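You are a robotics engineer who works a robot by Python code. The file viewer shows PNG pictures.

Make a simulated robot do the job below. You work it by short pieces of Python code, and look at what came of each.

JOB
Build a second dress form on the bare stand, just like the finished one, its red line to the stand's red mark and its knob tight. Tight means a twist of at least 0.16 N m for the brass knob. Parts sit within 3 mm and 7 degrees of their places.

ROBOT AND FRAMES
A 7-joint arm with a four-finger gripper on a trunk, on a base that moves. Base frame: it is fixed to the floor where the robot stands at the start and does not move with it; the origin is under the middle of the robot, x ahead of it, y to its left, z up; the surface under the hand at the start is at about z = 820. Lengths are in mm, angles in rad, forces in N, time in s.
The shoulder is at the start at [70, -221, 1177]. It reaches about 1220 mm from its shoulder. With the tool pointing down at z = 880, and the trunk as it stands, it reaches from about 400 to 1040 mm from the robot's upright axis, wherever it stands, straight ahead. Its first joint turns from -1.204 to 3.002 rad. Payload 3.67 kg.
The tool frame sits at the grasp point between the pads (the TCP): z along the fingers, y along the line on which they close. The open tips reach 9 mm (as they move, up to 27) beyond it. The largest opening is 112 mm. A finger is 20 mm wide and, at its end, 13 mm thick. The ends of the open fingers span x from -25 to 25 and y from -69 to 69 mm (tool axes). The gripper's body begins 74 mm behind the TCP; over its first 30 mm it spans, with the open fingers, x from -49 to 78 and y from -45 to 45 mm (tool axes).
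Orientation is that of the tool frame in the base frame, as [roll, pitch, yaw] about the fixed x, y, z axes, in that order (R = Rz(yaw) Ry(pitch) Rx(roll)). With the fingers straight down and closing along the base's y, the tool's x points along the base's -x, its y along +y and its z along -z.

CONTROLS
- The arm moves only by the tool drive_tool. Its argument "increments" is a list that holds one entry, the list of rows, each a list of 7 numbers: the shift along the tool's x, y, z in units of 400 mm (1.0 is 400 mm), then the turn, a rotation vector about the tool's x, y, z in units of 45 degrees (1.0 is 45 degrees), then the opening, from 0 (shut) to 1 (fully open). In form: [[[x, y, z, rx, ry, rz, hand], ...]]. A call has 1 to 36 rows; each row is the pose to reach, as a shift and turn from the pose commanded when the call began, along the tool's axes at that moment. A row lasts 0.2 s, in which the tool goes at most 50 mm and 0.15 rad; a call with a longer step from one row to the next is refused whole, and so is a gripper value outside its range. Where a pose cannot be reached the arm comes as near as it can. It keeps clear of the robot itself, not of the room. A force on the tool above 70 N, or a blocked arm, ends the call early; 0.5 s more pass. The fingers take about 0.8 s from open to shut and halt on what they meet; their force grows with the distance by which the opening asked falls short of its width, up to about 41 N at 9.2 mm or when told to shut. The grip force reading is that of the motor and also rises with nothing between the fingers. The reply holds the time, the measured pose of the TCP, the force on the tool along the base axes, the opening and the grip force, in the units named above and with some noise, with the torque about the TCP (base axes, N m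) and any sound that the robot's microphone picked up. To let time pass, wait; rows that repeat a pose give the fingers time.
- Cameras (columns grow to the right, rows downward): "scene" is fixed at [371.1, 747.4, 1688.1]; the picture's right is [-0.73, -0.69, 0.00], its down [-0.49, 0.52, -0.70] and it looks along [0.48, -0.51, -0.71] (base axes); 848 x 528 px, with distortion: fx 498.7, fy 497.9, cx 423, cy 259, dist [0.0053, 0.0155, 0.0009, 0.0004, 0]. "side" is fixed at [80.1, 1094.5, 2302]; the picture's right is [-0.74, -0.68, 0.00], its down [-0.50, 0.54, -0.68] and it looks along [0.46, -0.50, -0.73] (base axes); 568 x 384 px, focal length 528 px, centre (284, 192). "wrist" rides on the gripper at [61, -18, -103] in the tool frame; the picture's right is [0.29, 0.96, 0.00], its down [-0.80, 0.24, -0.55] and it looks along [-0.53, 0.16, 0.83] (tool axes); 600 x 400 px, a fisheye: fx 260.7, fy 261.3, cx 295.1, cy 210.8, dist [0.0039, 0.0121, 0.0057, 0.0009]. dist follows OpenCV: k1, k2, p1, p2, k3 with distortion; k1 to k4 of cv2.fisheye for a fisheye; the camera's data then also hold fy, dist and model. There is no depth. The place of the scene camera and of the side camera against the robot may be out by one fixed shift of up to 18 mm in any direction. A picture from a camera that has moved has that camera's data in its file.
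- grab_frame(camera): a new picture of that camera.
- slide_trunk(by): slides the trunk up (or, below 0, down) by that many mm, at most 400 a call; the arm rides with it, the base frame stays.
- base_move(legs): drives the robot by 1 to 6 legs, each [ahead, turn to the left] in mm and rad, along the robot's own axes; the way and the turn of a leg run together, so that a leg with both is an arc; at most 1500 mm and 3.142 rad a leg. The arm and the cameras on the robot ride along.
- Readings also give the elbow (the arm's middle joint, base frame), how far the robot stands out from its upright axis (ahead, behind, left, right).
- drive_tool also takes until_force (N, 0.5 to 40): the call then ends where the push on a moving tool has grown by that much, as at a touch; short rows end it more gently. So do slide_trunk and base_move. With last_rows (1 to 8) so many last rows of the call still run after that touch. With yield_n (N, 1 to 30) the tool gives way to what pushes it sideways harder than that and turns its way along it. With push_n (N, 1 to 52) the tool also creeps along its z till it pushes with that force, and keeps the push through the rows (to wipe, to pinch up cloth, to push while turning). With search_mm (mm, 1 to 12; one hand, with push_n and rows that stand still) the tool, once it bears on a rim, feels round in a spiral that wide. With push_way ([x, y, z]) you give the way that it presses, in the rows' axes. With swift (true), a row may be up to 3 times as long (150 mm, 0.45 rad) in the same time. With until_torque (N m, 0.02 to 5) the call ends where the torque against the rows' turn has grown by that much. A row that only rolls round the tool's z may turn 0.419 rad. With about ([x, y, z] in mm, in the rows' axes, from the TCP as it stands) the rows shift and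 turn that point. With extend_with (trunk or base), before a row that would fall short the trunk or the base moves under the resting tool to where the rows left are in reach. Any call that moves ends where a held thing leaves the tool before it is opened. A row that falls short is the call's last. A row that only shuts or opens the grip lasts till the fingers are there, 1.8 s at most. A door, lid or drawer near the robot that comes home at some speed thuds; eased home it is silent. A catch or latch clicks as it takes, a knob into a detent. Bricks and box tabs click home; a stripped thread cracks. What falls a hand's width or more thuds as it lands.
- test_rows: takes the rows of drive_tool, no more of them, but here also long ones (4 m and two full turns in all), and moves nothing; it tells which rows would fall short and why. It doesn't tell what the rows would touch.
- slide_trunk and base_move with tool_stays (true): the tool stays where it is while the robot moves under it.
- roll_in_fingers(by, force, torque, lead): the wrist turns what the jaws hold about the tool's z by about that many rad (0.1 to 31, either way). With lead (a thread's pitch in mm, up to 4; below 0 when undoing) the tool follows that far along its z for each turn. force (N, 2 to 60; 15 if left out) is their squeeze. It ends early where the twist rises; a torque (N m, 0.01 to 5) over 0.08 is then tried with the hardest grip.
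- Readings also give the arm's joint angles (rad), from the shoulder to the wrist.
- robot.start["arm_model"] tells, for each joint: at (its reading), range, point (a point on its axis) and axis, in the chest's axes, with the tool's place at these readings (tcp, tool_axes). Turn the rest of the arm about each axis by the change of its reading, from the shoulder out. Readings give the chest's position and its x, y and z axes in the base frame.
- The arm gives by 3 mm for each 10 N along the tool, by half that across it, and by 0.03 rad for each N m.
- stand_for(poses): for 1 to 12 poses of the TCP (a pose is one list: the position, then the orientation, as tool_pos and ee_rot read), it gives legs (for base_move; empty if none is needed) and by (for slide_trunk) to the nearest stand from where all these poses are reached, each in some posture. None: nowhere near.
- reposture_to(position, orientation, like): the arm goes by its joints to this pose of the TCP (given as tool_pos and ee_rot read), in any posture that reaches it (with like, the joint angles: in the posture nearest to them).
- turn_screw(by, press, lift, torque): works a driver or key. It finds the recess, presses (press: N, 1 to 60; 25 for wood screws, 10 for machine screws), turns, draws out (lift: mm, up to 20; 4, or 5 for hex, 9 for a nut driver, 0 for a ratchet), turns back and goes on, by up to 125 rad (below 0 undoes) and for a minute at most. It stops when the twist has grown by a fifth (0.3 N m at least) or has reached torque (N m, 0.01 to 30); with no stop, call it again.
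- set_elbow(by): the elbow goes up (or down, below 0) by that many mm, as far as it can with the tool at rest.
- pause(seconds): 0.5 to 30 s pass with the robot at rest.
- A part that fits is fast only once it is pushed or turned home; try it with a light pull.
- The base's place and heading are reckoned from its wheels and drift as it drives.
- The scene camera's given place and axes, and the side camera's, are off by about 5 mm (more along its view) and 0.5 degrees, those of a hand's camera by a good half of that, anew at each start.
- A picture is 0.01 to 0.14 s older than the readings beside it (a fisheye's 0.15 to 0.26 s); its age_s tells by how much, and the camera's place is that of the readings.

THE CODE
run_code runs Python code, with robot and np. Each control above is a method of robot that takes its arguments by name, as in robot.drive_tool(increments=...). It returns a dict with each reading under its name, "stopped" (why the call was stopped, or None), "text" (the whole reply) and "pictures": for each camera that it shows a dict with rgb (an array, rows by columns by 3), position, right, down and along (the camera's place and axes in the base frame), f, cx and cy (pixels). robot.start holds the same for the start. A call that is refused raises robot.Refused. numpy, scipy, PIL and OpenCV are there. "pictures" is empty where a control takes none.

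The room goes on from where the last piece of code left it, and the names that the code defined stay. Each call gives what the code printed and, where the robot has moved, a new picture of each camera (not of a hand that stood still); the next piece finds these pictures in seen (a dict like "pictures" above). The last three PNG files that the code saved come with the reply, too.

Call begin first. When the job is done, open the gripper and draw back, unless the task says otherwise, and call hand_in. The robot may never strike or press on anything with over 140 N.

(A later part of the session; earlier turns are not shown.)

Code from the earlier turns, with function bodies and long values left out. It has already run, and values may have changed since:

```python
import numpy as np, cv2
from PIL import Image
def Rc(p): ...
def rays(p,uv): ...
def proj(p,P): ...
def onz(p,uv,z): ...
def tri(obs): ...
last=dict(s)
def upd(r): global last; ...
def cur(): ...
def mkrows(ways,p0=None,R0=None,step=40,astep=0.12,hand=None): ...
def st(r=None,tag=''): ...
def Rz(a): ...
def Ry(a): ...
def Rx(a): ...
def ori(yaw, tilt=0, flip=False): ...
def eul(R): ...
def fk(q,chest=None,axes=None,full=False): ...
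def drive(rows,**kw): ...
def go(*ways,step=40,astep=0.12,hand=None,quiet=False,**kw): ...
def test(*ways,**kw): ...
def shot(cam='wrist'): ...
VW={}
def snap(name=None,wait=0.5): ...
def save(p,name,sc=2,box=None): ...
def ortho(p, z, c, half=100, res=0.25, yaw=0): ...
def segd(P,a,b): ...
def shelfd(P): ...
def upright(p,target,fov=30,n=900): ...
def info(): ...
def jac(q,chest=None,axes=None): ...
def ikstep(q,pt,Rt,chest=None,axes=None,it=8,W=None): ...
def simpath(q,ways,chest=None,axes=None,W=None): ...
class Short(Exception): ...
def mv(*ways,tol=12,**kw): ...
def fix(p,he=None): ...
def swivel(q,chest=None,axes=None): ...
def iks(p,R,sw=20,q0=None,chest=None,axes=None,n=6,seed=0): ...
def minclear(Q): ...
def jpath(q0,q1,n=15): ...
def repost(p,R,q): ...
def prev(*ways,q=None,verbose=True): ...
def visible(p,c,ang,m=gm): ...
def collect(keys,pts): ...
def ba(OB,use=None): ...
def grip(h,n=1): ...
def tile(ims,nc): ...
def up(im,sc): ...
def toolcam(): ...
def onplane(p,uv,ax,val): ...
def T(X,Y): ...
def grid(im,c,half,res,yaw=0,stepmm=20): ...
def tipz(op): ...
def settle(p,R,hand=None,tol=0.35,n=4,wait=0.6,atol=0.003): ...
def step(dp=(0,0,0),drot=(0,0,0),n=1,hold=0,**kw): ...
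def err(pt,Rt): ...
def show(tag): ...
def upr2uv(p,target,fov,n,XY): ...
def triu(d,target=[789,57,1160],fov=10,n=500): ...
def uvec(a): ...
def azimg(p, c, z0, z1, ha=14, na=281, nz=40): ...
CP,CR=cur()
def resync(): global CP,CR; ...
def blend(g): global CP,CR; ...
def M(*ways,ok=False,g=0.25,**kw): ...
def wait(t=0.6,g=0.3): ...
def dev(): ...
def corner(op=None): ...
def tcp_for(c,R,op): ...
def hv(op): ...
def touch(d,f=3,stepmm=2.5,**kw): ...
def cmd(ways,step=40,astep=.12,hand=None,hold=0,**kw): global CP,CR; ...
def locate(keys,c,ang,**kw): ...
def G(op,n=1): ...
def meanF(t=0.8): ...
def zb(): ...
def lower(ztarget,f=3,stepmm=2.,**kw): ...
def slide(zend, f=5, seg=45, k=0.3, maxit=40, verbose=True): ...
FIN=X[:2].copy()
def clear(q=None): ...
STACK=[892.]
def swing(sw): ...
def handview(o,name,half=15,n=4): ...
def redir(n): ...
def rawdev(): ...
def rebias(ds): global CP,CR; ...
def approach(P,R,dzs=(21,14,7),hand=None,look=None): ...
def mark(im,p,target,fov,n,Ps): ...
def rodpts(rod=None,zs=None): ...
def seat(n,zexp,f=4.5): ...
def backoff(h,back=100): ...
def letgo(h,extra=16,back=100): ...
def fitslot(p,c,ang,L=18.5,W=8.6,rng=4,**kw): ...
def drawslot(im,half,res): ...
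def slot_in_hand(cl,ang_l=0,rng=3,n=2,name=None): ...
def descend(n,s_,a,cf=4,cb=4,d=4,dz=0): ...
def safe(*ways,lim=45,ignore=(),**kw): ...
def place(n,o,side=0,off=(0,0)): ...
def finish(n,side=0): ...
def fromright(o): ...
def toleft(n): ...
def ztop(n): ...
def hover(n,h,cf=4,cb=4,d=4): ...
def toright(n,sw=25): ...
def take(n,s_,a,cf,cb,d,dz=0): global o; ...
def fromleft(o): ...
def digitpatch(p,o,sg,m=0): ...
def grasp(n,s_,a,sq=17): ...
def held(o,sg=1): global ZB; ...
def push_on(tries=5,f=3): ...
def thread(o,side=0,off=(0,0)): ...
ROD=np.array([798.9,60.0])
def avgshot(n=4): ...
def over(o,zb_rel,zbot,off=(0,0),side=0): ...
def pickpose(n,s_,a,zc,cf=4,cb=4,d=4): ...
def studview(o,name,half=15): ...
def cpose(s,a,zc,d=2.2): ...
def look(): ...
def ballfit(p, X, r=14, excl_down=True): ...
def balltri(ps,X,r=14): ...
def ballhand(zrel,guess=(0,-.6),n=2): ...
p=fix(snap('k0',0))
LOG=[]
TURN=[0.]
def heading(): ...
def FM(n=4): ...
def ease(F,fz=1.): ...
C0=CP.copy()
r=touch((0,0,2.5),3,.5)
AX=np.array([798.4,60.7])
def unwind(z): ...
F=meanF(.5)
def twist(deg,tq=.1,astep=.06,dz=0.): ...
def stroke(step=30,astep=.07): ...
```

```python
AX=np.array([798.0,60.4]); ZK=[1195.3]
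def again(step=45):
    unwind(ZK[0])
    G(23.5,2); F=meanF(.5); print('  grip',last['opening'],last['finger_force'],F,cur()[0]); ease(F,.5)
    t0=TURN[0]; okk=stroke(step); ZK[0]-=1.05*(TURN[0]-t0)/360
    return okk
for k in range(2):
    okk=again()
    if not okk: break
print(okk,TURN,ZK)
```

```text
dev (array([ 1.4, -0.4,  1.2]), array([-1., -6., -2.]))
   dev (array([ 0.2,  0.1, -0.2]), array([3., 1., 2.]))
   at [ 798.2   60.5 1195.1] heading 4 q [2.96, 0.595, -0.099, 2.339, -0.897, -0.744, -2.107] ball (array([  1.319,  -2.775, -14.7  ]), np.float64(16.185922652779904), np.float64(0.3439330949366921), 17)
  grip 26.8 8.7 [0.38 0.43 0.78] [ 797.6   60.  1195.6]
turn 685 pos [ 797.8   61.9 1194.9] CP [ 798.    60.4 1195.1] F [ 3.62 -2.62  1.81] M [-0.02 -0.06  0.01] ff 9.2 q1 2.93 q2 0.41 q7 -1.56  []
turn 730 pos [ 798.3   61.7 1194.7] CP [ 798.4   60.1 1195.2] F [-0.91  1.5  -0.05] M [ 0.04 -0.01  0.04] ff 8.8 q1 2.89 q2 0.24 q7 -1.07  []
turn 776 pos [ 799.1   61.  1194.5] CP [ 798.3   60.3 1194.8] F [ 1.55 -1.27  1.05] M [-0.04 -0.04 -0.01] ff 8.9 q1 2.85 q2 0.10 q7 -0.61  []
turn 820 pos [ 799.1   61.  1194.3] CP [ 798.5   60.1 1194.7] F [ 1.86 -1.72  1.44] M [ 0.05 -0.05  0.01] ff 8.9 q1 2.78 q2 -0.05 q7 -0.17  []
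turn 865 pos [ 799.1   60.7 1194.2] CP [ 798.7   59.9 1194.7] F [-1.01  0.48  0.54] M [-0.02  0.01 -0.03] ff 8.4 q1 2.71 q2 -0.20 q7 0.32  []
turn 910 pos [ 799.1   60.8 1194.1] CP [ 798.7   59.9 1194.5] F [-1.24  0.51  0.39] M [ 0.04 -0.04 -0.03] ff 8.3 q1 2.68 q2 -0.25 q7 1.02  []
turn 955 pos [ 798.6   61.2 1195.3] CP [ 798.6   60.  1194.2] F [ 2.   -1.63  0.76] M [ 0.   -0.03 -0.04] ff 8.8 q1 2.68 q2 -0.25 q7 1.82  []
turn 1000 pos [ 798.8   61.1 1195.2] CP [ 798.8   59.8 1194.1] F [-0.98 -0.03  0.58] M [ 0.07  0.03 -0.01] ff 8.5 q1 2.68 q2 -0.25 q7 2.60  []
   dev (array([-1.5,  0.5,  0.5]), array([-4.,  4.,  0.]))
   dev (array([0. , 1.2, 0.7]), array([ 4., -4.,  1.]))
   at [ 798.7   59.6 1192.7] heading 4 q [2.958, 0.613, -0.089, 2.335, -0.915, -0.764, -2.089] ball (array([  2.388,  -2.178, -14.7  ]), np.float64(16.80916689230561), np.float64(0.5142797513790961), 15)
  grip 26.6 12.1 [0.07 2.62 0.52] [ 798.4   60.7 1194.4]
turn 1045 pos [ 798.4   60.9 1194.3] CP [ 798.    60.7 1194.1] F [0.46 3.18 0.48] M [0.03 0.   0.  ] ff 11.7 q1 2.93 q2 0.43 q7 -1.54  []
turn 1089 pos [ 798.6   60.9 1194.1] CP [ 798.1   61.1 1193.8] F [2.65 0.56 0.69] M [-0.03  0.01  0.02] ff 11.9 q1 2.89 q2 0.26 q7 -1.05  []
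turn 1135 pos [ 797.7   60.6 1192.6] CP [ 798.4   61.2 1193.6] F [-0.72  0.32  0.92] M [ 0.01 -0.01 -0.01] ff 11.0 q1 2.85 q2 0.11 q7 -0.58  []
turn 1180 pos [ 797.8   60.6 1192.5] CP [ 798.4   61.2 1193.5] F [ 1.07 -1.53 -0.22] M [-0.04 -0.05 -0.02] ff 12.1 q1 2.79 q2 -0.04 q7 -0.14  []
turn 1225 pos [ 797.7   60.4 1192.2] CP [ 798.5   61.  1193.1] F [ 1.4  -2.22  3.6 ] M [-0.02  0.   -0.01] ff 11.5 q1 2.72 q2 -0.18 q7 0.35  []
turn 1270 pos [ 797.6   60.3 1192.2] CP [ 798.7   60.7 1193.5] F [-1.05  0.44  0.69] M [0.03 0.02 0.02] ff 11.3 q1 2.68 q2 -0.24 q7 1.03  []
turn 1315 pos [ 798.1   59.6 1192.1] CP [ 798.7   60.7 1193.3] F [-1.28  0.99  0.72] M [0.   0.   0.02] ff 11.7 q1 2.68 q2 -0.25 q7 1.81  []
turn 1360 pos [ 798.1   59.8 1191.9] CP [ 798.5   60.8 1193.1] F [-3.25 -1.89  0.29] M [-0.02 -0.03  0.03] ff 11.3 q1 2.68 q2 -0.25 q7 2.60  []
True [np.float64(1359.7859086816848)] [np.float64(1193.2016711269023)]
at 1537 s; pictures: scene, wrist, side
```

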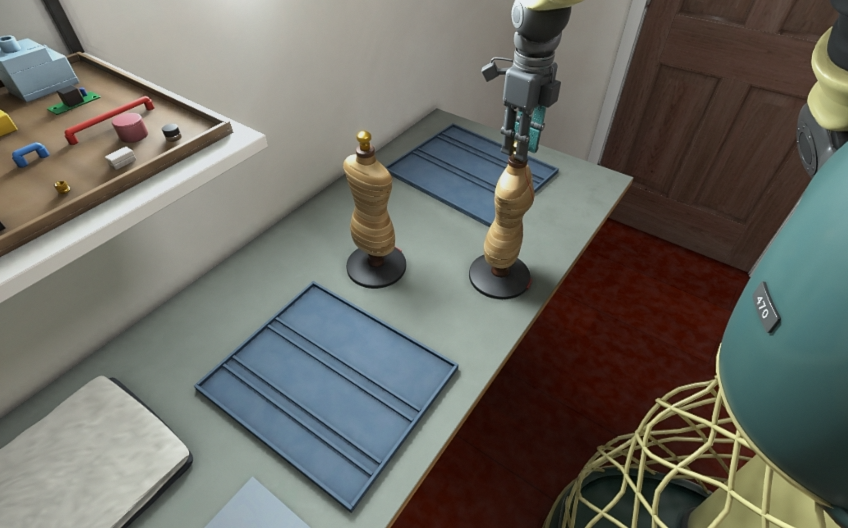

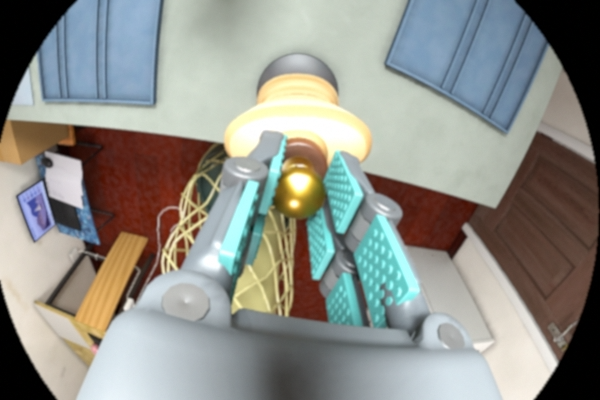

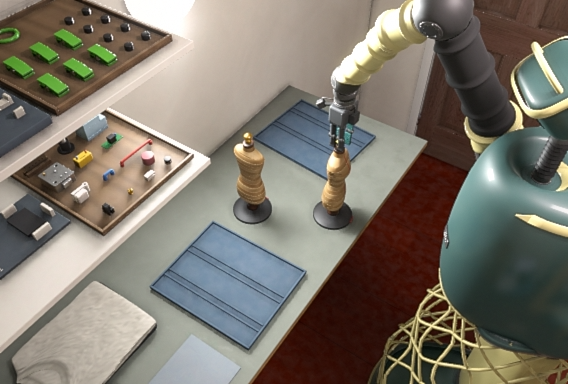

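```python
G(70,1); wait(.5,0); M((CP,Rz(90)@CR),g=0,astep=.14); wait(.5,0)
def avg(cam,n=4):
    ps=[dict(shot(cam)) for i in range(n)]; p=ps[0]; p['rgb']=np.mean([q['rgb'] for q in ps],0).round().astype(np.uint8); return p
sc=avg('scene'); Image.fromarray(np.hstack([upright(sc,[*ROD,1165],3,600),upright(sc,[*FIN,1165],2.8,600)])).save('b.png')
okk=again(); print(okk,TURN,ZK)
```

```text
dev (array([ 1.5, -1. , -1.8]), array([-1.,  2., -5.]))
   dev (array([-2.3, -0.7, -0.2]), array([-3.,  5.,  4.]))
   at [ 799.6   60.7 1194.7] heading 5 q [2.96, 0.621, -0.089, 2.337, -0.925, -0.759, -2.093] ball (array([  0.234,   0.52 , -14.7  ]), np.float64(13.295533102808694), np.float64(0.12839578161598827), 17)
  grip 26.5 10.0 [-0.02 -0.55  0.53] [ 799.3   60.8 1194.7]
turn 1405 pos [ 798.9   60.5 1193.2] CP [ 798.    60.4 1193. ] F [ 1.28 -1.47  1.07] M [-0.02  0.02 -0.02] ff 10.2 q1 2.93 q2 0.42 q7 -1.52  []
turn 1424 pos [ 798.8   60.6 1193.1] CP [ 798.8   60.6 1193.1] F [-1.29  0.51  0.68] M [ 0.03  0.03 -0.11] ff 10.3 q1 2.91 q2 0.35 q7 -1.32 stopped in row 6: the torque grew by the amount asked; the commanded pose is now the measured one []
t: 1562.6
tool_pos: [798.8, 60.6, 1193.1]
ee_rot: [-3.139, 0.001, -1.039]
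wrist_force: [-1.7, 1.5, 0.7]
moment: [-0.01, 0.03, -0.13]
opening: 26.5
finger_force: 10.1
joint angles: [2.913, 0.353, -0.208, 2.337, -0.553, -0.565, -1.316]
elbow: [583.6, -131.0, 1801.1]
joints allow a turn about the tool's z of: [3.142, -2.269]
trunk travel left (down, up): [-786.0, 54.0]
robot x, y, heading: [178.8, 87.4, 0.605]
stands out: [560.0, 280.0, 300.0, 488.0]
chest position: [176.6, 87.9, 1339.0]
chest axes: [[0.825, 0.5651, 0.0], [-0.5651, 0.825, 0.0003], [0.0002, -0.0003, 1.0]]
stopped in row 6: the torque grew by the amount asked; the commanded pose is now the measured one
False [np.float64(1424.01447751585)] [np.float64(1193.014337801136)]
at 1563 s; pictures: scene, wrist, side, b.png
```

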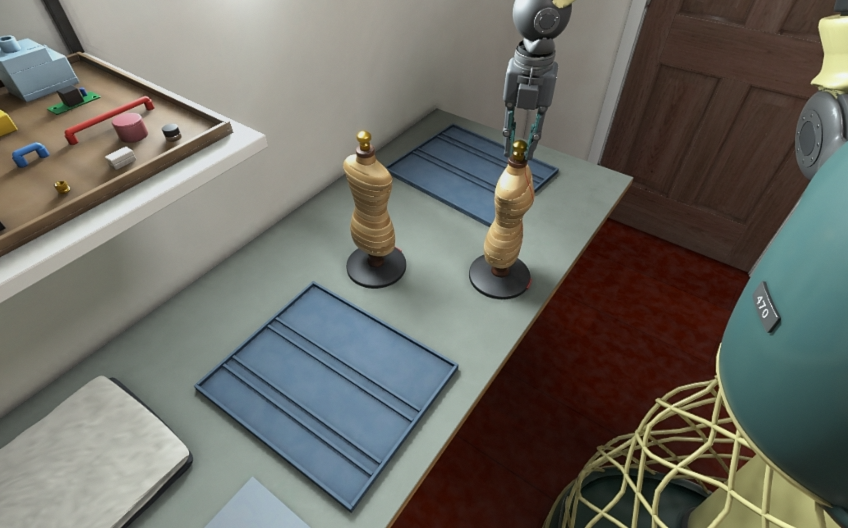

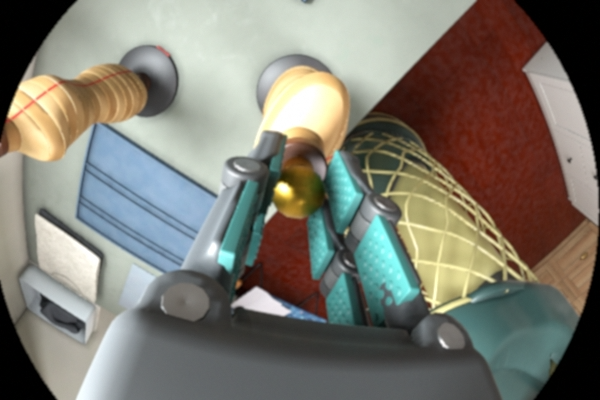

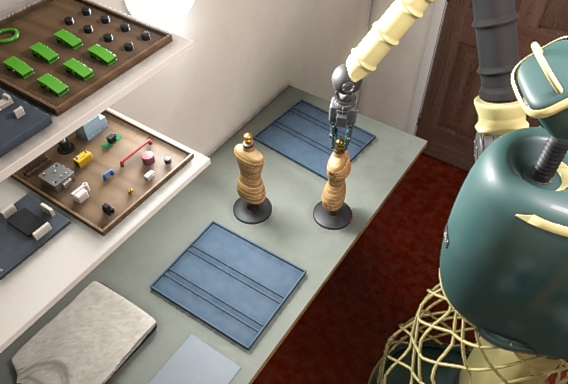

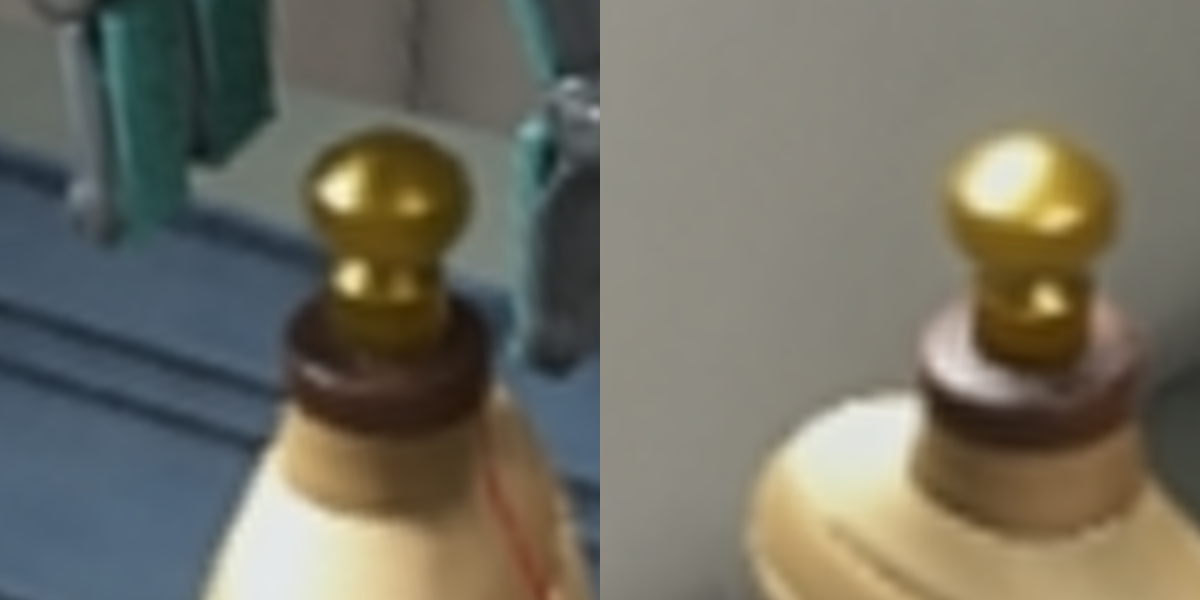

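```python
def MZ(n=5):
    Ms=[];Fs=[]
    for i in range(n):
        r=wait(.5,0); Ms.append(r['moment']); Fs.append(r['mean force'])
    return np.mean(Ms,0),np.std(Ms,0)[2],np.mean(Fs,0)
print(MZ(3)); print(last['text'])
M((CP,CR@Rz(.6)),g=0); print(heading(),MZ(3))
G(14,2); print(last['finger_force'],heading(),MZ(3))
TQ=[]
for k in range(6):
    M((CP,CR@Rz(1.0)),g=0,astep=.01); m,s,F=MZ(4); TQ.append((heading(),m[2]))
    print('heading %.2f Mz %.3f (sd %.3f)'%(heading(),m[2],s),m[:2],F)
    if m[2]>.17: break
```

```text
(array([ 0.013,  0.013, -0.09 ]), np.float64(0.01414213562373095), array([-1.46 ,  1.153,  0.58 ]))
t: 1564.6
tool_pos: [798.8, 60.6, 1193.1]
ee_rot: [-3.139, 0.001, -1.039]
wrist_force: [-0.2, 1.7, 0.7]
mean force: [-1.53, 1.23, 0.88]
moment: [0.05, 0.01, -0.1]
opening: 26.5
finger_force: 10.7
joint angles: [2.913, 0.353, -0.208, 2.337, -0.553, -0.565, -1.316]
elbow: [583.6, -131.0, 1801.1]
trunk travel left (down, up): [-786.0, 54.0]
robot x, y, heading: [178.8, 87.4, 0.605]
stands out: [560.0, 280.0, 300.0, 488.0]
chest position: [176.6, 88.0, 1339.1]
chest axes: [[0.8252, 0.5648, 0.0], [-0.5648, 0.8252, 0.0002], [0.0002, -0.0002, 1.0]]
300.18320618834207 (array([-0.007, -0.003,  0.047]), np.float64(0.01699673171197595), array([-0.933, -2.797,  0.867]))
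38.7 300.29779774736824 (array([-0.01 , -0.033,  0.043]), np.float64(0.02357022603955158), array([-1.047, -2.823,  0.953]))
heading 299.27 Mz 0.133 (sd 0.022) [-0.01  -0.003] [-3.18  -0.84   1.045]
heading 298.41 Mz 0.145 (sd 0.021) [-0.01  -0.015] [ 0.823 -1.215  0.888]
heading 297.43 Mz 0.140 (sd 0.034) [-0.007 -0.003] [-1.373  1.353  0.948]
heading 296.57 Mz 0.183 (sd 0.019) [-0.018 -0.018] [-1.552  1.062  0.875]
at 1579 s; pictures: scene, wrist, side
```

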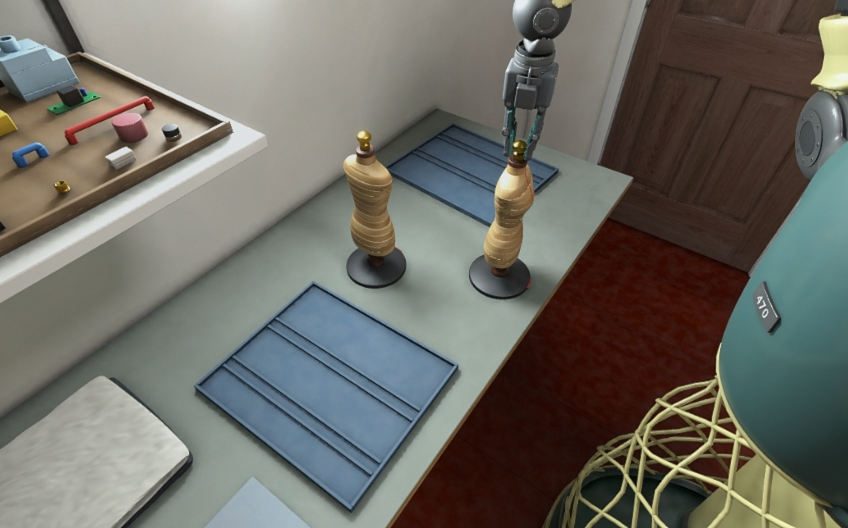

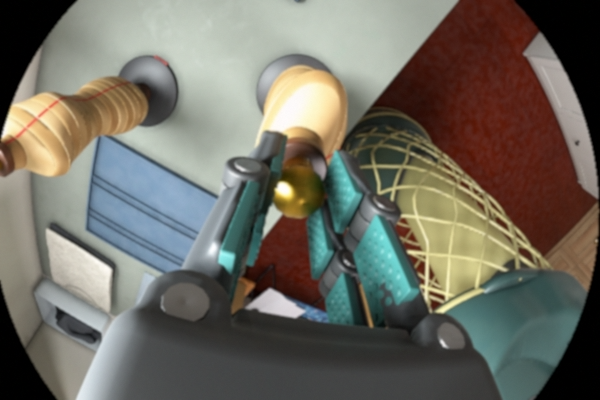

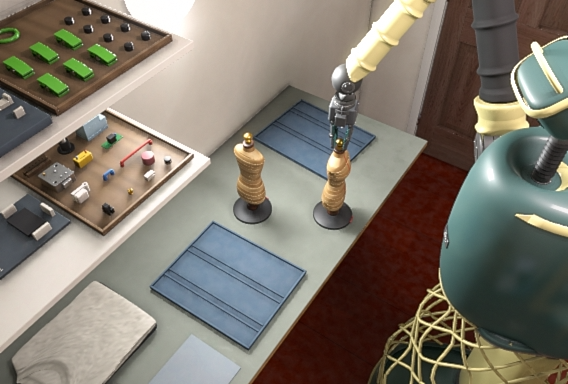

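```python
scA=avg('scene')
for k in range(9):
    M((CP,CR@Rz(1.0)),g=0,astep=.01); snd=[(q,last[q]) for q in last if 'sound' in q or 'heard' in q]; m,s,F=MZ(6); TQ.append((heading(),m[2]))
    print('heading %.2f Mz %.3f (sd %.3f)'%(heading(),m[2],s),m[:2],F,snd)
    if m[2]>.235: break
scB=avg('scene')
Image.fromarray(np.hstack([grid(ortho(q,830,ROD,100,.3),0,100,.3,stepmm=20) for q in (scA,scB)])).save('a.png')
```

```text
heading 295.31 Mz 0.173 (sd 0.027) [0.007 0.005] [-1.383  1.21   0.567] []
heading 294.57 Mz 0.168 (sd 0.016) [-0.003 -0.04 ] [-3.387 -0.768  0.737] []
heading 293.31 Mz 0.215 (sd 0.032) [-0.017 -0.038] [ 0.762 -1.433  1.025] []
heading 292.45 Mz 0.220 (sd 0.025) [-0.032 -0.013] [ 1.413 -1.56   1.113] []
heading 291.30 Mz 0.228 (sd 0.022) [-0.037 -0.033] [-0.468 -3.795  1.347] []
heading 290.56 Mz 0.220 (sd 0.020) [-0.032 -0.04 ] [-0.482 -3.755  1.38 ] []
heading 289.70 Mz 0.258 (sd 0.021) [ 0.023 -0.01 ] [-1.258  0.897  0.655] []
at 1604 s; pictures: scene, wrist, side, a.png
```

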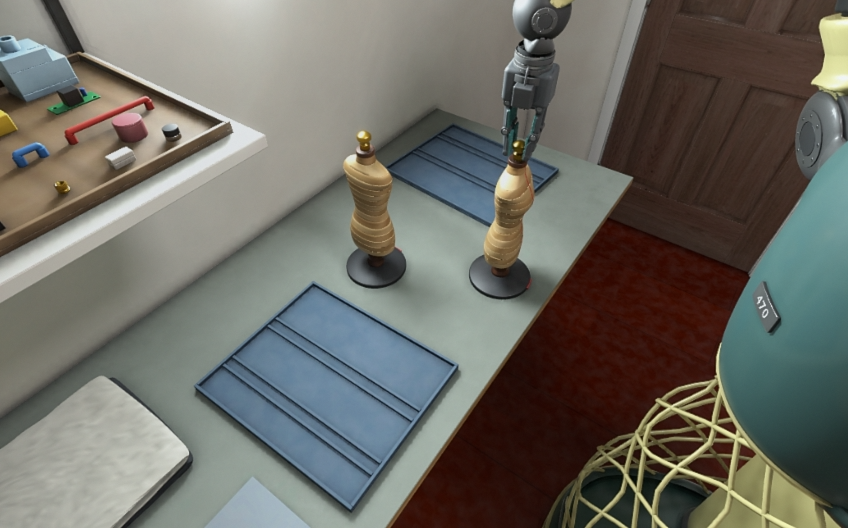

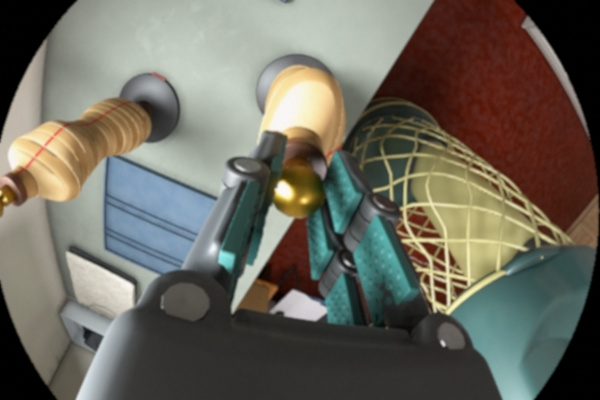

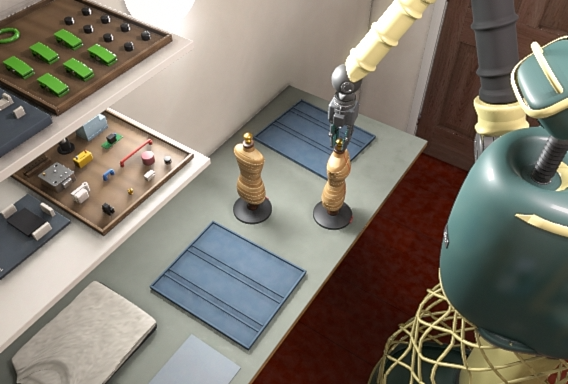

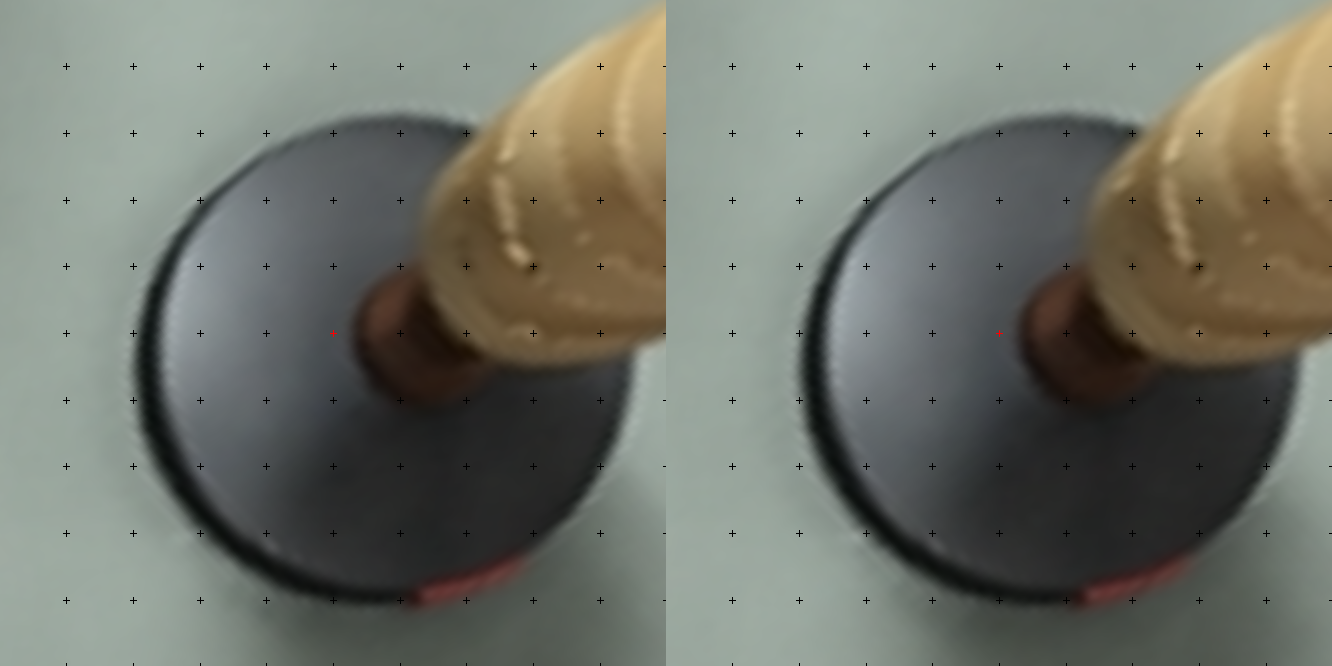

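```python
print('held',MZ(10))
G(70,2); print('free',last['opening'],MZ(10))
r=M((CP+[0,0,25],CR),step=8,until_force=6,g=0); print(r['stopped'],cur()[0]); info()
STACK[0]=1190.
for sw in (0,):
    for P,R in (([700,20,1120],ori(20,75,True)),([660,10,1050],ori(20,75,True)),([720,230,1120],ori(330,60,True))):
        qs=iks(P,R,sw); print(P,[(q.round(2).tolist(),clear(q)) for q in qs[:2]])
```

```text
held (array([ 0.002, -0.023,  0.229]), np.float64(0.04158124577258358), array([-1.517,  0.936,  0.767]))
free 69.5 (array([-0.003,  0.008,  0.001]), np.float64(0.017578395831246946), array([ 0.069,  0.093, -0.06 ]))
None [ 797.9   59.7 1219.4]
   {'rod': 68, 'fin': 182, 'shelf': 361, 'table': 455} elbow [558.4, -121.3, 1815.1] q [2.957, 0.312, -0.223, 2.327, -0.457, -0.607, -1.203] chest [176.5, 87.6, 1339.1]
[700, 20, 1120] []
[660, 10, 1050] []
[720, 230, 1120] [([2.49, -0.32, 0.39, 2.38, -1.49, -1.05, -0.06], {'rod': 157, 'fin': 188, 'shelf': 276, 'table': 300})]
at 1617 s; pictures: scene, wrist, side
```

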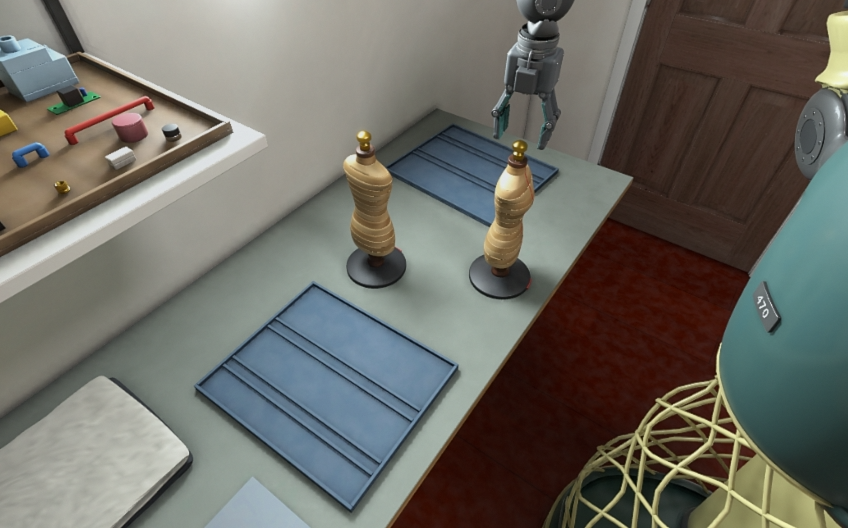

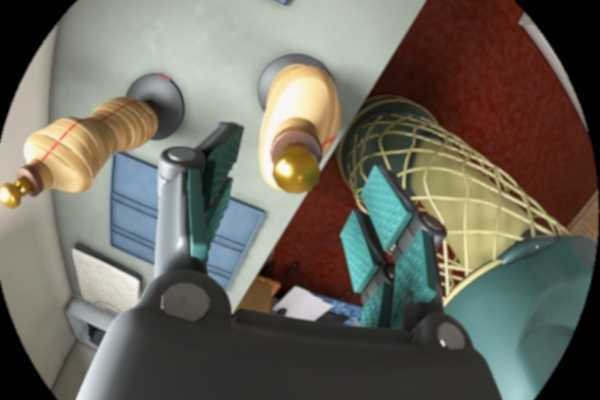

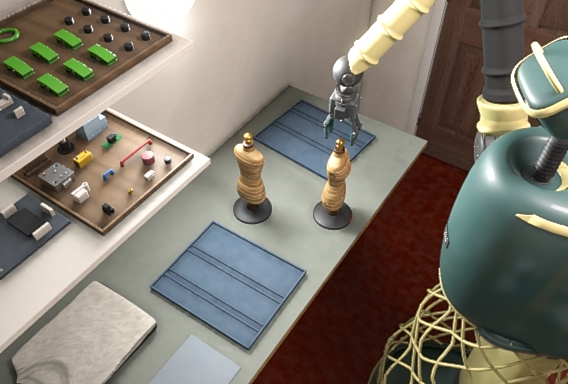

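```python
res=[]
for az in (130,145,160,180,220,240,255):
    for D in (150,200):
        for z in (960,1040):
            for tl in (55,75):
                P=np.r_[ROD,z]+D*uvec(az); R=ori(az+180,tl,True)
                for sw in (0,30):
                    for q in iks(P,R,sw,q0=[2.3,0.2,.3,2.2,-1.5 if az<200 else 1.5,-1.,0.]):
                        c=clear(q); print(az,D,z,tl,sw,q.round(2),c)
```

```text
130 150 960 55 0 [ 2.13 -0.35  0.22  2.24 -1.36 -0.93  0.18] {'rod': 127, 'fin': 195, 'shelf': 273, 'table': 148}
130 150 960 55 30 [ 1.98  0.07  0.46  2.24 -1.57 -1.4   0.23] {'rod': 127, 'fin': 195, 'shelf': 237, 'table': 148}
130 150 960 75 0 [ 1.97 -0.35  0.25  2.13 -1.29 -1.35  0.22] {'rod': 143, 'fin': 197, 'shelf': 243, 'table': 113}
130 150 960 75 30 [ 1.85 -0.03  0.44  2.13 -1.47 -1.7   0.28] {'rod': 143, 'fin': 197, 'shelf': 201, 'table': 113}
130 150 1040 55 0 [ 2.32 -0.32  0.28  2.32 -1.28 -0.95  0.06] {'rod': 127, 'fin': 195, 'shelf': 315, 'table': 228}
130 150 1040 55 30 [ 2.14  0.11  0.51  2.32 -1.49 -1.43  0.15] {'rod': 127, 'fin': 195, 'shelf': 279, 'table': 228}
130 150 1040 75 0 [ 2.15 -0.35  0.3   2.23 -1.24 -1.33  0.13] {'rod': 143, 'fin': 197, 'shelf': 280, 'table': 193}
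130 150 1040 75 30 [ 2.    0.01  0.5   2.23 -1.42 -1.74  0.23] {'rod': 143, 'fin': 197, 'shelf': 228, 'table': 193}
130 200 960 55 0 [ 2.13 -0.35  0.33  2.21 -1.29 -1.02  0.17] {'rod': 177, 'fin': 222, 'shelf': 275, 'table': 148}
130 200 960 55 30 [ 1.98 -0.03  0.51  2.21 -1.47 -1.39  0.24] {'rod': 177, 'fin': 222, 'shelf': 219, 'table': 148}
130 200 960 75 0 [ 1.95 -0.35  0.35  2.09 -1.24 -1.44  0.21] {'rod': 193, 'fin': 225, 'shelf': 243, 'table': 113}
130 200 960 75 30 [ 1.86 -0.14  0.48  2.09 -1.37 -1.69  0.28] {'rod': 193, 'fin': 225, 'shelf': 196, 'table': 113}
130 200 1040 55 0 [ 2.33 -0.35  0.38  2.28 -1.18 -1.    0.03] {'rod': 177, 'fin': 222, 'shelf': 328, 'table': 228}
130 200 1040 55 30 [ 2.14  0.02  0.58  2.28 -1.39 -1.43  0.17] {'rod': 177, 'fin': 222, 'shelf': 258, 'table': 228}
130 200 1040 75 0 [ 2.14 -0.35  0.4   2.19 -1.18 -1.43  0.13] {'rod': 193, 'fin': 225, 'shelf': 280, 'table': 193}
130 200 1040 75 30 [ 2.   -0.09  0.55  2.19 -1.32 -1.73  0.23] {'rod': 193, 'fin': 225, 'shelf': 219, 'table': 193}
145 150 960 55 0 [ 2.09 -0.35  0.26  2.4  -1.72 -1.03  0.41] {'rod': 127, 'fin': 229, 'shelf': 266, 'table': 148}
145 150 960 55 30 [ 1.95  0.03  0.44  2.4  -1.82 -1.46  0.32] {'rod': 127, 'fin': 229, 'shelf': 226, 'table': 148}
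145 150 960 75 0 [ 1.91 -0.35  0.28  2.3  -1.56 -1.44  0.41] {'rod': 143, 'fin': 233, 'shelf': 236, 'table': 113}
145 150 960 75 30 [ 1.81 -0.09  0.41  2.3  -1.67 -1.74  0.4 ] {'rod': 143, 'fin': 233, 'shelf': 192, 'table': 113}
145 150 1040 75 0 [ 2.11 -0.35  0.35  2.41 -1.51 -1.4   0.34] {'rod': 143, 'fin': 233, 'shelf': 272, 'table': 193}
145 150 1040 75 30 [ 1.98 -0.04  0.48  2.41 -1.61 -1.76  0.34] {'rod': 143, 'fin': 233, 'shelf': 217, 'table': 193}
145 200 960 55 0 [ 2.08 -0.35  0.38  2.39 -1.62 -1.12  0.39] {'rod': 177, 'fin': 265, 'shelf': 266, 'table': 553}
145 200 960 55 30 [ 1.96 -0.1   0.5   2.39 -1.7  -1.42  0.36] {'rod': 177, 'fin': 265, 'shelf': 210, 'table': 383}
145 200 960 75 0 [ 1.89 -0.35  0.39  2.27 -1.49 -1.54  0.42] {'rod': 193, 'fin': 269, 'shelf': 236, 'table': 452}
145 200 960 75 30 [ 1.83 -0.22  0.45  2.27 -1.55 -1.7   0.42] {'rod': 193, 'fin': 269, 'shelf': 200, 'table': 365}
145 200 1040 75 0 [ 2.09 -0.35  0.47  2.38 -1.42 -1.5   0.34] {'rod': 193, 'fin': 269, 'shelf': 271, 'table': 598}
145 200 1040 75 30 [ 1.99 -0.17  0.55  2.38 -1.49 -1.72  0.37] {'rod': 193, 'fin': 269, 'shelf': 218, 'table': 447}
160 150 960 75 0 [ 1.8  -0.35  0.24  2.44 -1.82 -1.61  0.6 ] {'rod': 143, 'fin': 266, 'shelf': 224, 'table': 406}
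160 150 960 75 30 [ 1.73 -0.11  0.34  2.44 -1.9  -1.87  0.52] {'rod': 140, 'fin': 266, 'shelf': 186, 'table': 308}
160 200 960 75 0 [ 1.76 -0.35  0.35  2.44 -1.72 -1.71  0.61] {'rod': 193, 'fin': 308, 'shelf': 224, 'table': 425}
160 200 960 75 30 [ 1.74 -0.3   0.38  2.44 -1.74 -1.77  0.6 ] {'rod': 193, 'fin': 308, 'shelf': 208, 'table': 387}
240 150 960 55 0 [ 2.47  0.96 -0.8   2.45  1.81 -1.   -0.49] {'rod': 127, 'fin': 323, 'shelf': 614, 'table': 148}
240 150 960 55 30 [ 2.92  1.13 -1.06  2.45  1.79 -0.71 -0.58] {'rod': 127, 'fin': 323, 'shelf': 614, 'table': 148}
240 150 960 75 0 [ 2.38  1.13 -0.76  2.34  1.57 -1.28 -0.48] {'rod': 143, 'fin': 328, 'shelf': 613, 'table': 113}
240 150 960 75 30 [ 2.92  1.27 -1.14  2.34  1.48 -1.03 -0.46] {'rod': 143, 'fin': 327, 'shelf': 613, 'table': 113}
240 150 1040 75 0 [ 2.63  0.99 -0.98  2.46  1.55 -1.28 -0.4 ] {'rod': 143, 'fin': 328, 'shelf': 577, 'table': 193}
240 150 1040 75 30 [ 2.92  1.07 -1.15  2.46  1.5  -1.1  -0.39] {'rod': 143, 'fin': 327, 'shelf': 577, 'table': 193}
240 200 960 55 0 [ 2.68  1.03 -1.05  2.44  1.67 -0.94 -0.48] {'rod': 177, 'fin': 372, 'shelf': 657, 'table': 148}
240 200 960 55 30 [ 2.92  1.09 -1.19  2.44  1.64 -0.8  -0.5 ] {'rod': 176, 'fin': 372, 'shelf': 657, 'table': 148}
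240 200 960 75 0 [ 2.68  1.21 -1.09  2.33  1.43 -1.21 -0.45] {'rod': 193, 'fin': 377, 'shelf': 657, 'table': 113}
240 200 960 75 30 [ 2.92  1.24 -1.26  2.33  1.39 -1.13 -0.43] {'rod': 193, 'fin': 377, 'shelf': 656, 'table': 113}
240 200 1040 75 0 [ 2.85  1.04 -1.24  2.44  1.4  -1.23 -0.37] {'rod': 193, 'fin': 377, 'shelf': 623, 'table': 193}
240 200 1040 75 30 [ 2.92  1.05 -1.28  2.44  1.39 -1.19 -0.36] {'rod': 193, 'fin': 377, 'shelf': 623, 'table': 193}
255 150 960 55 0 [ 2.49  0.9  -0.8   2.29  1.46 -0.92 -0.25] {'rod': 127, 'fin': 300, 'shelf': 623, 'table': 148}
255 150 960 55 30 [ 2.92  1.09 -1.    2.29  1.27 -0.61 -0.15] {'rod': 127, 'fin': 300, 'shelf': 623, 'table': 148}
255 150 960 75 0 [ 2.39  1.05 -0.75  2.18  1.31 -1.24 -0.24] {'rod': 143, 'fin': 305, 'shelf': 622, 'table': 113}
255 150 960 75 30 [ 2.92  1.23 -1.06  2.18  1.12 -0.96 -0.13] {'rod': 143, 'fin': 305, 'shelf': 622, 'table': 113}
255 150 1040 55 0 [ 2.67  0.76 -0.93  2.37  1.38 -0.94 -0.12] {'rod': 127, 'fin': 300, 'shelf': 586, 'table': 228}
255 150 1040 55 30 [ 2.92  0.87 -1.01  2.37  1.26 -0.73 -0.04] {'rod': 127, 'fin': 300, 'shelf': 586, 'table': 228}
255 150 1040 75 0 [ 2.6   0.92 -0.93  2.28  1.28 -1.26 -0.17] {'rod': 143, 'fin': 305, 'shelf': 586, 'table': 193}
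255 150 1040 75 30 [ 2.92  1.04 -1.07  2.28  1.16 -1.04 -0.09] {'rod': 143, 'fin': 305, 'shelf': 586, 'table': 193}
255 200 960 55 0 [ 2.62  0.96 -0.96  2.26  1.31 -0.91 -0.2 ] {'rod': 177, 'fin': 348, 'shelf': 666, 'table': 148}
255 200 960 55 30 [ 2.92  1.05 -1.11  2.26  1.18 -0.72 -0.11] {'rod': 177, 'fin': 348, 'shelf': 666, 'table': 148}
255 200 960 75 0 [ 2.56  1.12 -0.94  2.15  1.18 -1.23 -0.19] {'rod': 193, 'fin': 352, 'shelf': 666, 'table': 113}
255 200 960 75 30 [ 2.92  1.2  -1.16  2.15  1.07 -1.07 -0.11] {'rod': 193, 'fin': 352, 'shelf': 666, 'table': 113}
255 200 1040 55 0 [ 2.78  0.8  -1.08  2.34  1.24 -0.94 -0.08] {'rod': 177, 'fin': 348, 'shelf': 631, 'table': 228}
255 200 1040 55 30 [ 2.92  0.85 -1.13  2.34  1.17 -0.83 -0.02] {'rod': 177, 'fin': 348, 'shelf': 631, 'table': 228}
255 200 1040 75 0 [ 2.74  0.97 -1.09  2.25  1.16 -1.25 -0.12] {'rod': 193, 'fin': 352, 'shelf': 632, 'table': 193}
255 200 1040 75 30 [ 2.92  1.02 -1.18  2.25  1.1  -1.15 -0.07] {'rod': 193, 'fin': 352, 'shelf': 632, 'table': 193}
at 1617 s; pictures: none, as the robot has not moved
```

```python
w=[([765,170,1219],CR),([735,240,1150],ori(305,20,True)),([680,225,1070],ori(320,50,True)),(np.r_[ROD,1030]+200*uvec(143),ori(323,66,True))]
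for k in range(1,5): prev(*w[:k])
safe(*w,lim=40,hand=1.0)
wait(.6); p=avg('wrist'); p['tp'],p['tR']=cur(); VW['Z0']=p; p=fix(p)
Image.fromarray(upright(p,[*ROD,1030],38,1100)).save('a.png')
```

```text
prev: end [ 2.869  0.193  0.     2.304 -0.341 -0.585 -1.065] sw 10 margin [0.03 0.59 2.39 0.19 2.43 1.41 1.83] min|q6| 0.58 {'rod': 28, 'fin': 167, 'shelf': 265, 'table': 453}
 prev: end [ 2.701 -0.216  0.136  2.273 -0.434 -0.511 -0.979] sw -7 margin [0.03 0.19 2.39 0.19 2.43 1.41 1.83] min|q6| 0.51 {'rod': 28, 'fin': 158, 'shelf': 225, 'table': 378}
 prev: end [ 2.665 -0.921  0.203  2.356 -0.497 -0.347 -0.728] sw -38 margin [ 0.03 -0.52  2.36  0.16  2.37  1.41  1.83] min|q6| 0.35 {'rod': 28, 'fin': 158, 'shelf': 225, 'table': 265}
Traceback (most recent call last):
  File "code146", line 2, in <module>
    for k in range(1,5): prev(*w[:k])
                         ~~~~^^^^^^^^
  File "code19", line 12, in prev
    if verbose: print(' prev: end',Q[-1],'sw',int(swivel(Q[-1])),'margin',mar.round(2),'min|q6|',np.abs(Q[:,5]).min().round(2),minclear(Q[::2]))
                                                                                                                               ~~~~~~~~^^^^^^^^
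  File "code19", line 3, in minclear
    cs=[clear(q) for q in Q]; return {k:min(c[k] for c in cs) for k in cs[0]}
        ~~~~~^^^
  File "code42", line 13, in clear
    'shelf':(shelfd(A2)-r2).min(),'table':(A[:,2]-rr-820)[A[:,0]>580].min()}
                                          ~~~~~~~~~~~~~~~~~~~~~~~~~~~~~~~^^
ValueError: zero-size array to reduction operation minimum which has no identity
at 1617 s; pictures: none, as the robot has not moved
```

```python
w=[([765,170,1219],CR),([735,240,1150],ori(305,20,True))]
M(w[0],step=20,until_force=8,g=0); info()
safe(w[1],lim=40,hand=1.0)
swing(30)
Pz=np.r_[ROD,1060]+195*uvec(132); Rz_=ori(312,52,True)
safe((Pz,Rz_),lim=40)
wait(.6); p=avg('wrist'); p['tp'],p['tR']=cur(); VW['Z0']=p; p=fix(p)
Image.fromarray(upright(p,[*ROD,1040],38,1100)).save('a.png')
```

```text
{'rod': 67, 'fin': 168, 'shelf': 267, 'table': 454} elbow [556.7, -43.6, 1818.5] q [2.873, 0.199, 0.0, 2.307, -0.347, -0.588, -1.063] chest [176.9, 88.2, 1339.1]
 prev: end [ 2.702 -0.213  0.137  2.274 -0.44  -0.511 -0.973] sw -7 margin [0.13 0.19 2.43 0.21 2.42 1.44 1.95] min|q6| 0.51 {'rod': 71, 'fin': 159, 'shelf': 227, 'table': 391}
   {'rod': 124, 'fin': 163, 'shelf': 226, 'table': 380} elbow [498.6, 177.4, 1782.6] q [2.707, -0.208, 0.14, 2.276, -0.442, -0.515, -0.97] chest [176.7, 88.4, 1339.1]
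 swing -7 -> 30 tool strays 26.0 low 1141.0 {'rod': 123, 'fin': 162, 'shelf': 225, 'table': 369}
  now sw 29 (array([ 0.6, -0.7, -0.1]), array([ 3.,  4., -1.]))
 prev: end [ 2.341 -0.2    0.444  2.343 -1.291 -1.083  0.07 ] sw 11 margin [0.44 0.2  2.1  0.17 1.57 0.92 2.7 ] min|q6| 0.96 {'rod': 126, 'fin': 169, 'shelf': 236, 'table': 270}
   {'rod': 166, 'fin': 224, 'shelf': 307, 'table': 252} elbow [615.5, 258.1, 1667.3] q [2.34, -0.188, 0.447, 2.347, -1.3, -1.089, 0.072] chest [176.9, 88.4, 1338.0]
at 1629 s; pictures: scene, wrist, side, a.png
```

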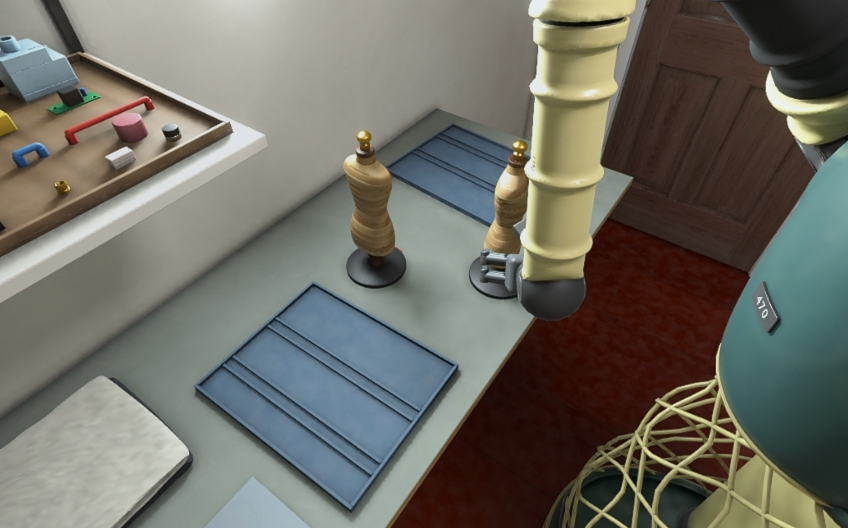

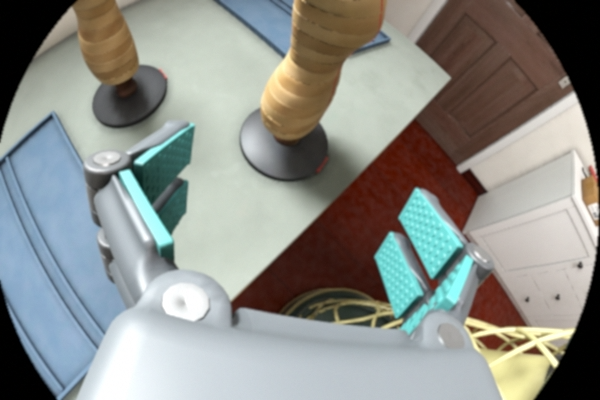

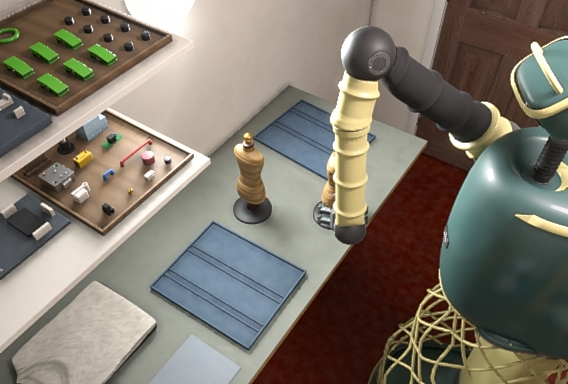

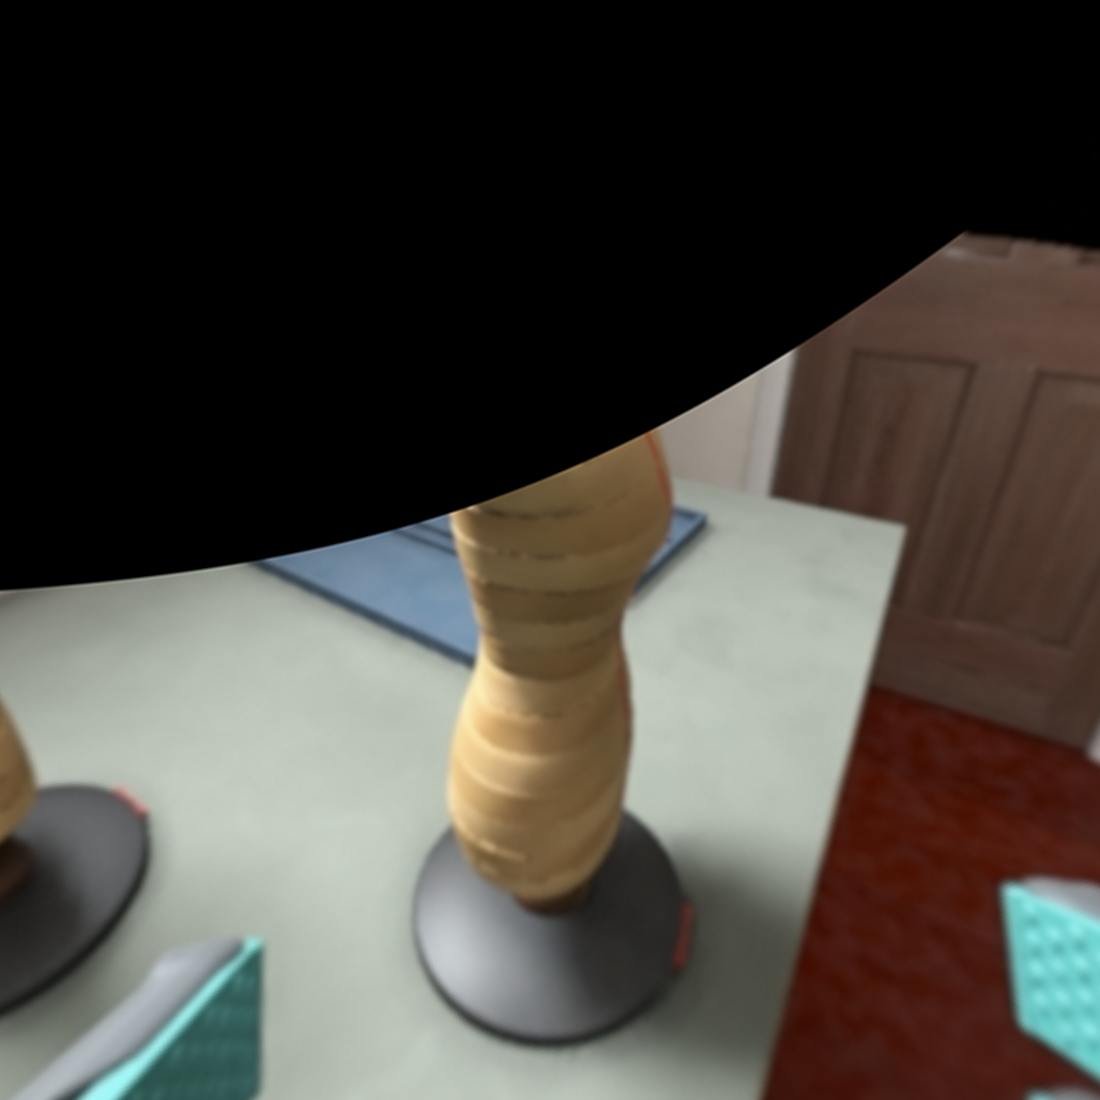

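```python
safe((CP,CR@Rz(75)),lim=40)
wait(.6); p=avg('wrist'); p['tp'],p['tR']=cur(); VW['Z1']=p; p=fix(p); print(p['position'])
def elev(p,c,half=(80,200),zc=1010,res=.35):
    n=np.r_[np.array(c)-p['position'][:2],0]; n/=np.linalg.norm(n); x=np.cross(n,[0,0,1.])
    a=np.arange(-half[0],half[0],res); b=zc+np.arange(half[1],-half[1],-res); A,B=np.meshgrid(a,b)
    Pw=np.r_[c,0]+A.reshape(-1,1)*x+B.reshape(-1,1)*np.array([0,0,1.]); uv=proj(p,Pw).astype(np.float32)
    im=cv2.remap(p['rgb'],uv[:,0].reshape(A.shape),uv[:,1].reshape(A.shape),cv2.INTER_CUBIC)
    for z in range(850,1201,50):
        y=int((zc+half[1]-z)/res); cv2.line(im,(0,y),(40,y),(255,0,0),1); cv2.line(im,(im.shape[1]-40,y),(im.shape[1],y),(255,0,0),1); cv2.putText(im,str(z),(2,y-3),0,.4,(255,0,0))
    return im
Image.fromarray(np.hstack([elev(p,FIN),elev(p,[798.2,60.4])])).save('a.png')
```

```text
prev: end [ 2.421 -0.367  0.371  2.346 -1.183 -0.896  1.3  ] sw 0 margin [0.55 0.03 2.12 0.16 1.57 0.93 1.7 ] min|q6| 0.9 {'rod': 166, 'fin': 224, 'shelf': 310, 'table': 253}
Traceback (most recent call last):
  File "code148", line 1, in <module>
    safe((CP,CR@Rz(75)),lim=40)
    ~~~~^^^^^^^^^^^^^^^^^^^^^^^
  File "code64", line 7, in safe
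    if bad: raise Short('preview refuses: %s'%bad)
            ^^^^^^^^^^^^^^^^^^^^^^^^^^^^^^^^^^^^^^
Short: preview refuses: ['joint']
at 1629 s; pictures: none, as the robot has not moved
```

```python
M((CP,CR@Rz(75)),astep=.1); info()
wait(.6); p=avg('wrist'); p['tp'],p['tR']=cur(); VW['Z1']=p; p=fix(p); print(p['position'])
def elev(p,c,half=(80,200),zc=1010,res=.35):
    n=np.r_[np.array(c)-p['position'][:2],0]; n/=np.linalg.norm(n); x=np.cross(n,[0,0,1.])
    a=np.arange(-half[0],half[0],res); b=zc+np.arange(half[1],-half[1],-res); A,B=np.meshgrid(a,b)
    Pw=np.r_[c,0]+A.reshape(-1,1)*x+B.reshape(-1,1)*np.array([0,0,1.]); uv=proj(p,Pw).astype(np.float32)
    im=cv2.remap(p['rgb'],uv[:,0].reshape(A.shape),uv[:,1].reshape(A.shape),cv2.INTER_CUBIC)
    for z in range(850,1201,50):
        y=int((zc+half[1]-z)/res); cv2.line(im,(0,y),(40,y),(255,0,0),1); cv2.line(im,(im.shape[1]-40,y),(im.shape[1],y),(255,0,0),1); cv2.putText(im,str(z),(2,y-3),0,.4,(255,0,0))
    return im
Image.fromarray(np.hstack([elev(p,FIN),elev(p,[798.2,60.4])])).save('a.png')
```

```text
{'rod': 169, 'fin': 232, 'shelf': 300, 'table': 252} elbow [630.0, 256.0, 1663.5] q [2.323, -0.164, 0.461, 2.342, -1.309, -1.121, 1.395] chest [176.2, 89.1, 1339.2]
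[ 586.094  211.358 1150.401]
at 1633 s; pictures: scene, wrist, side, a.png
```

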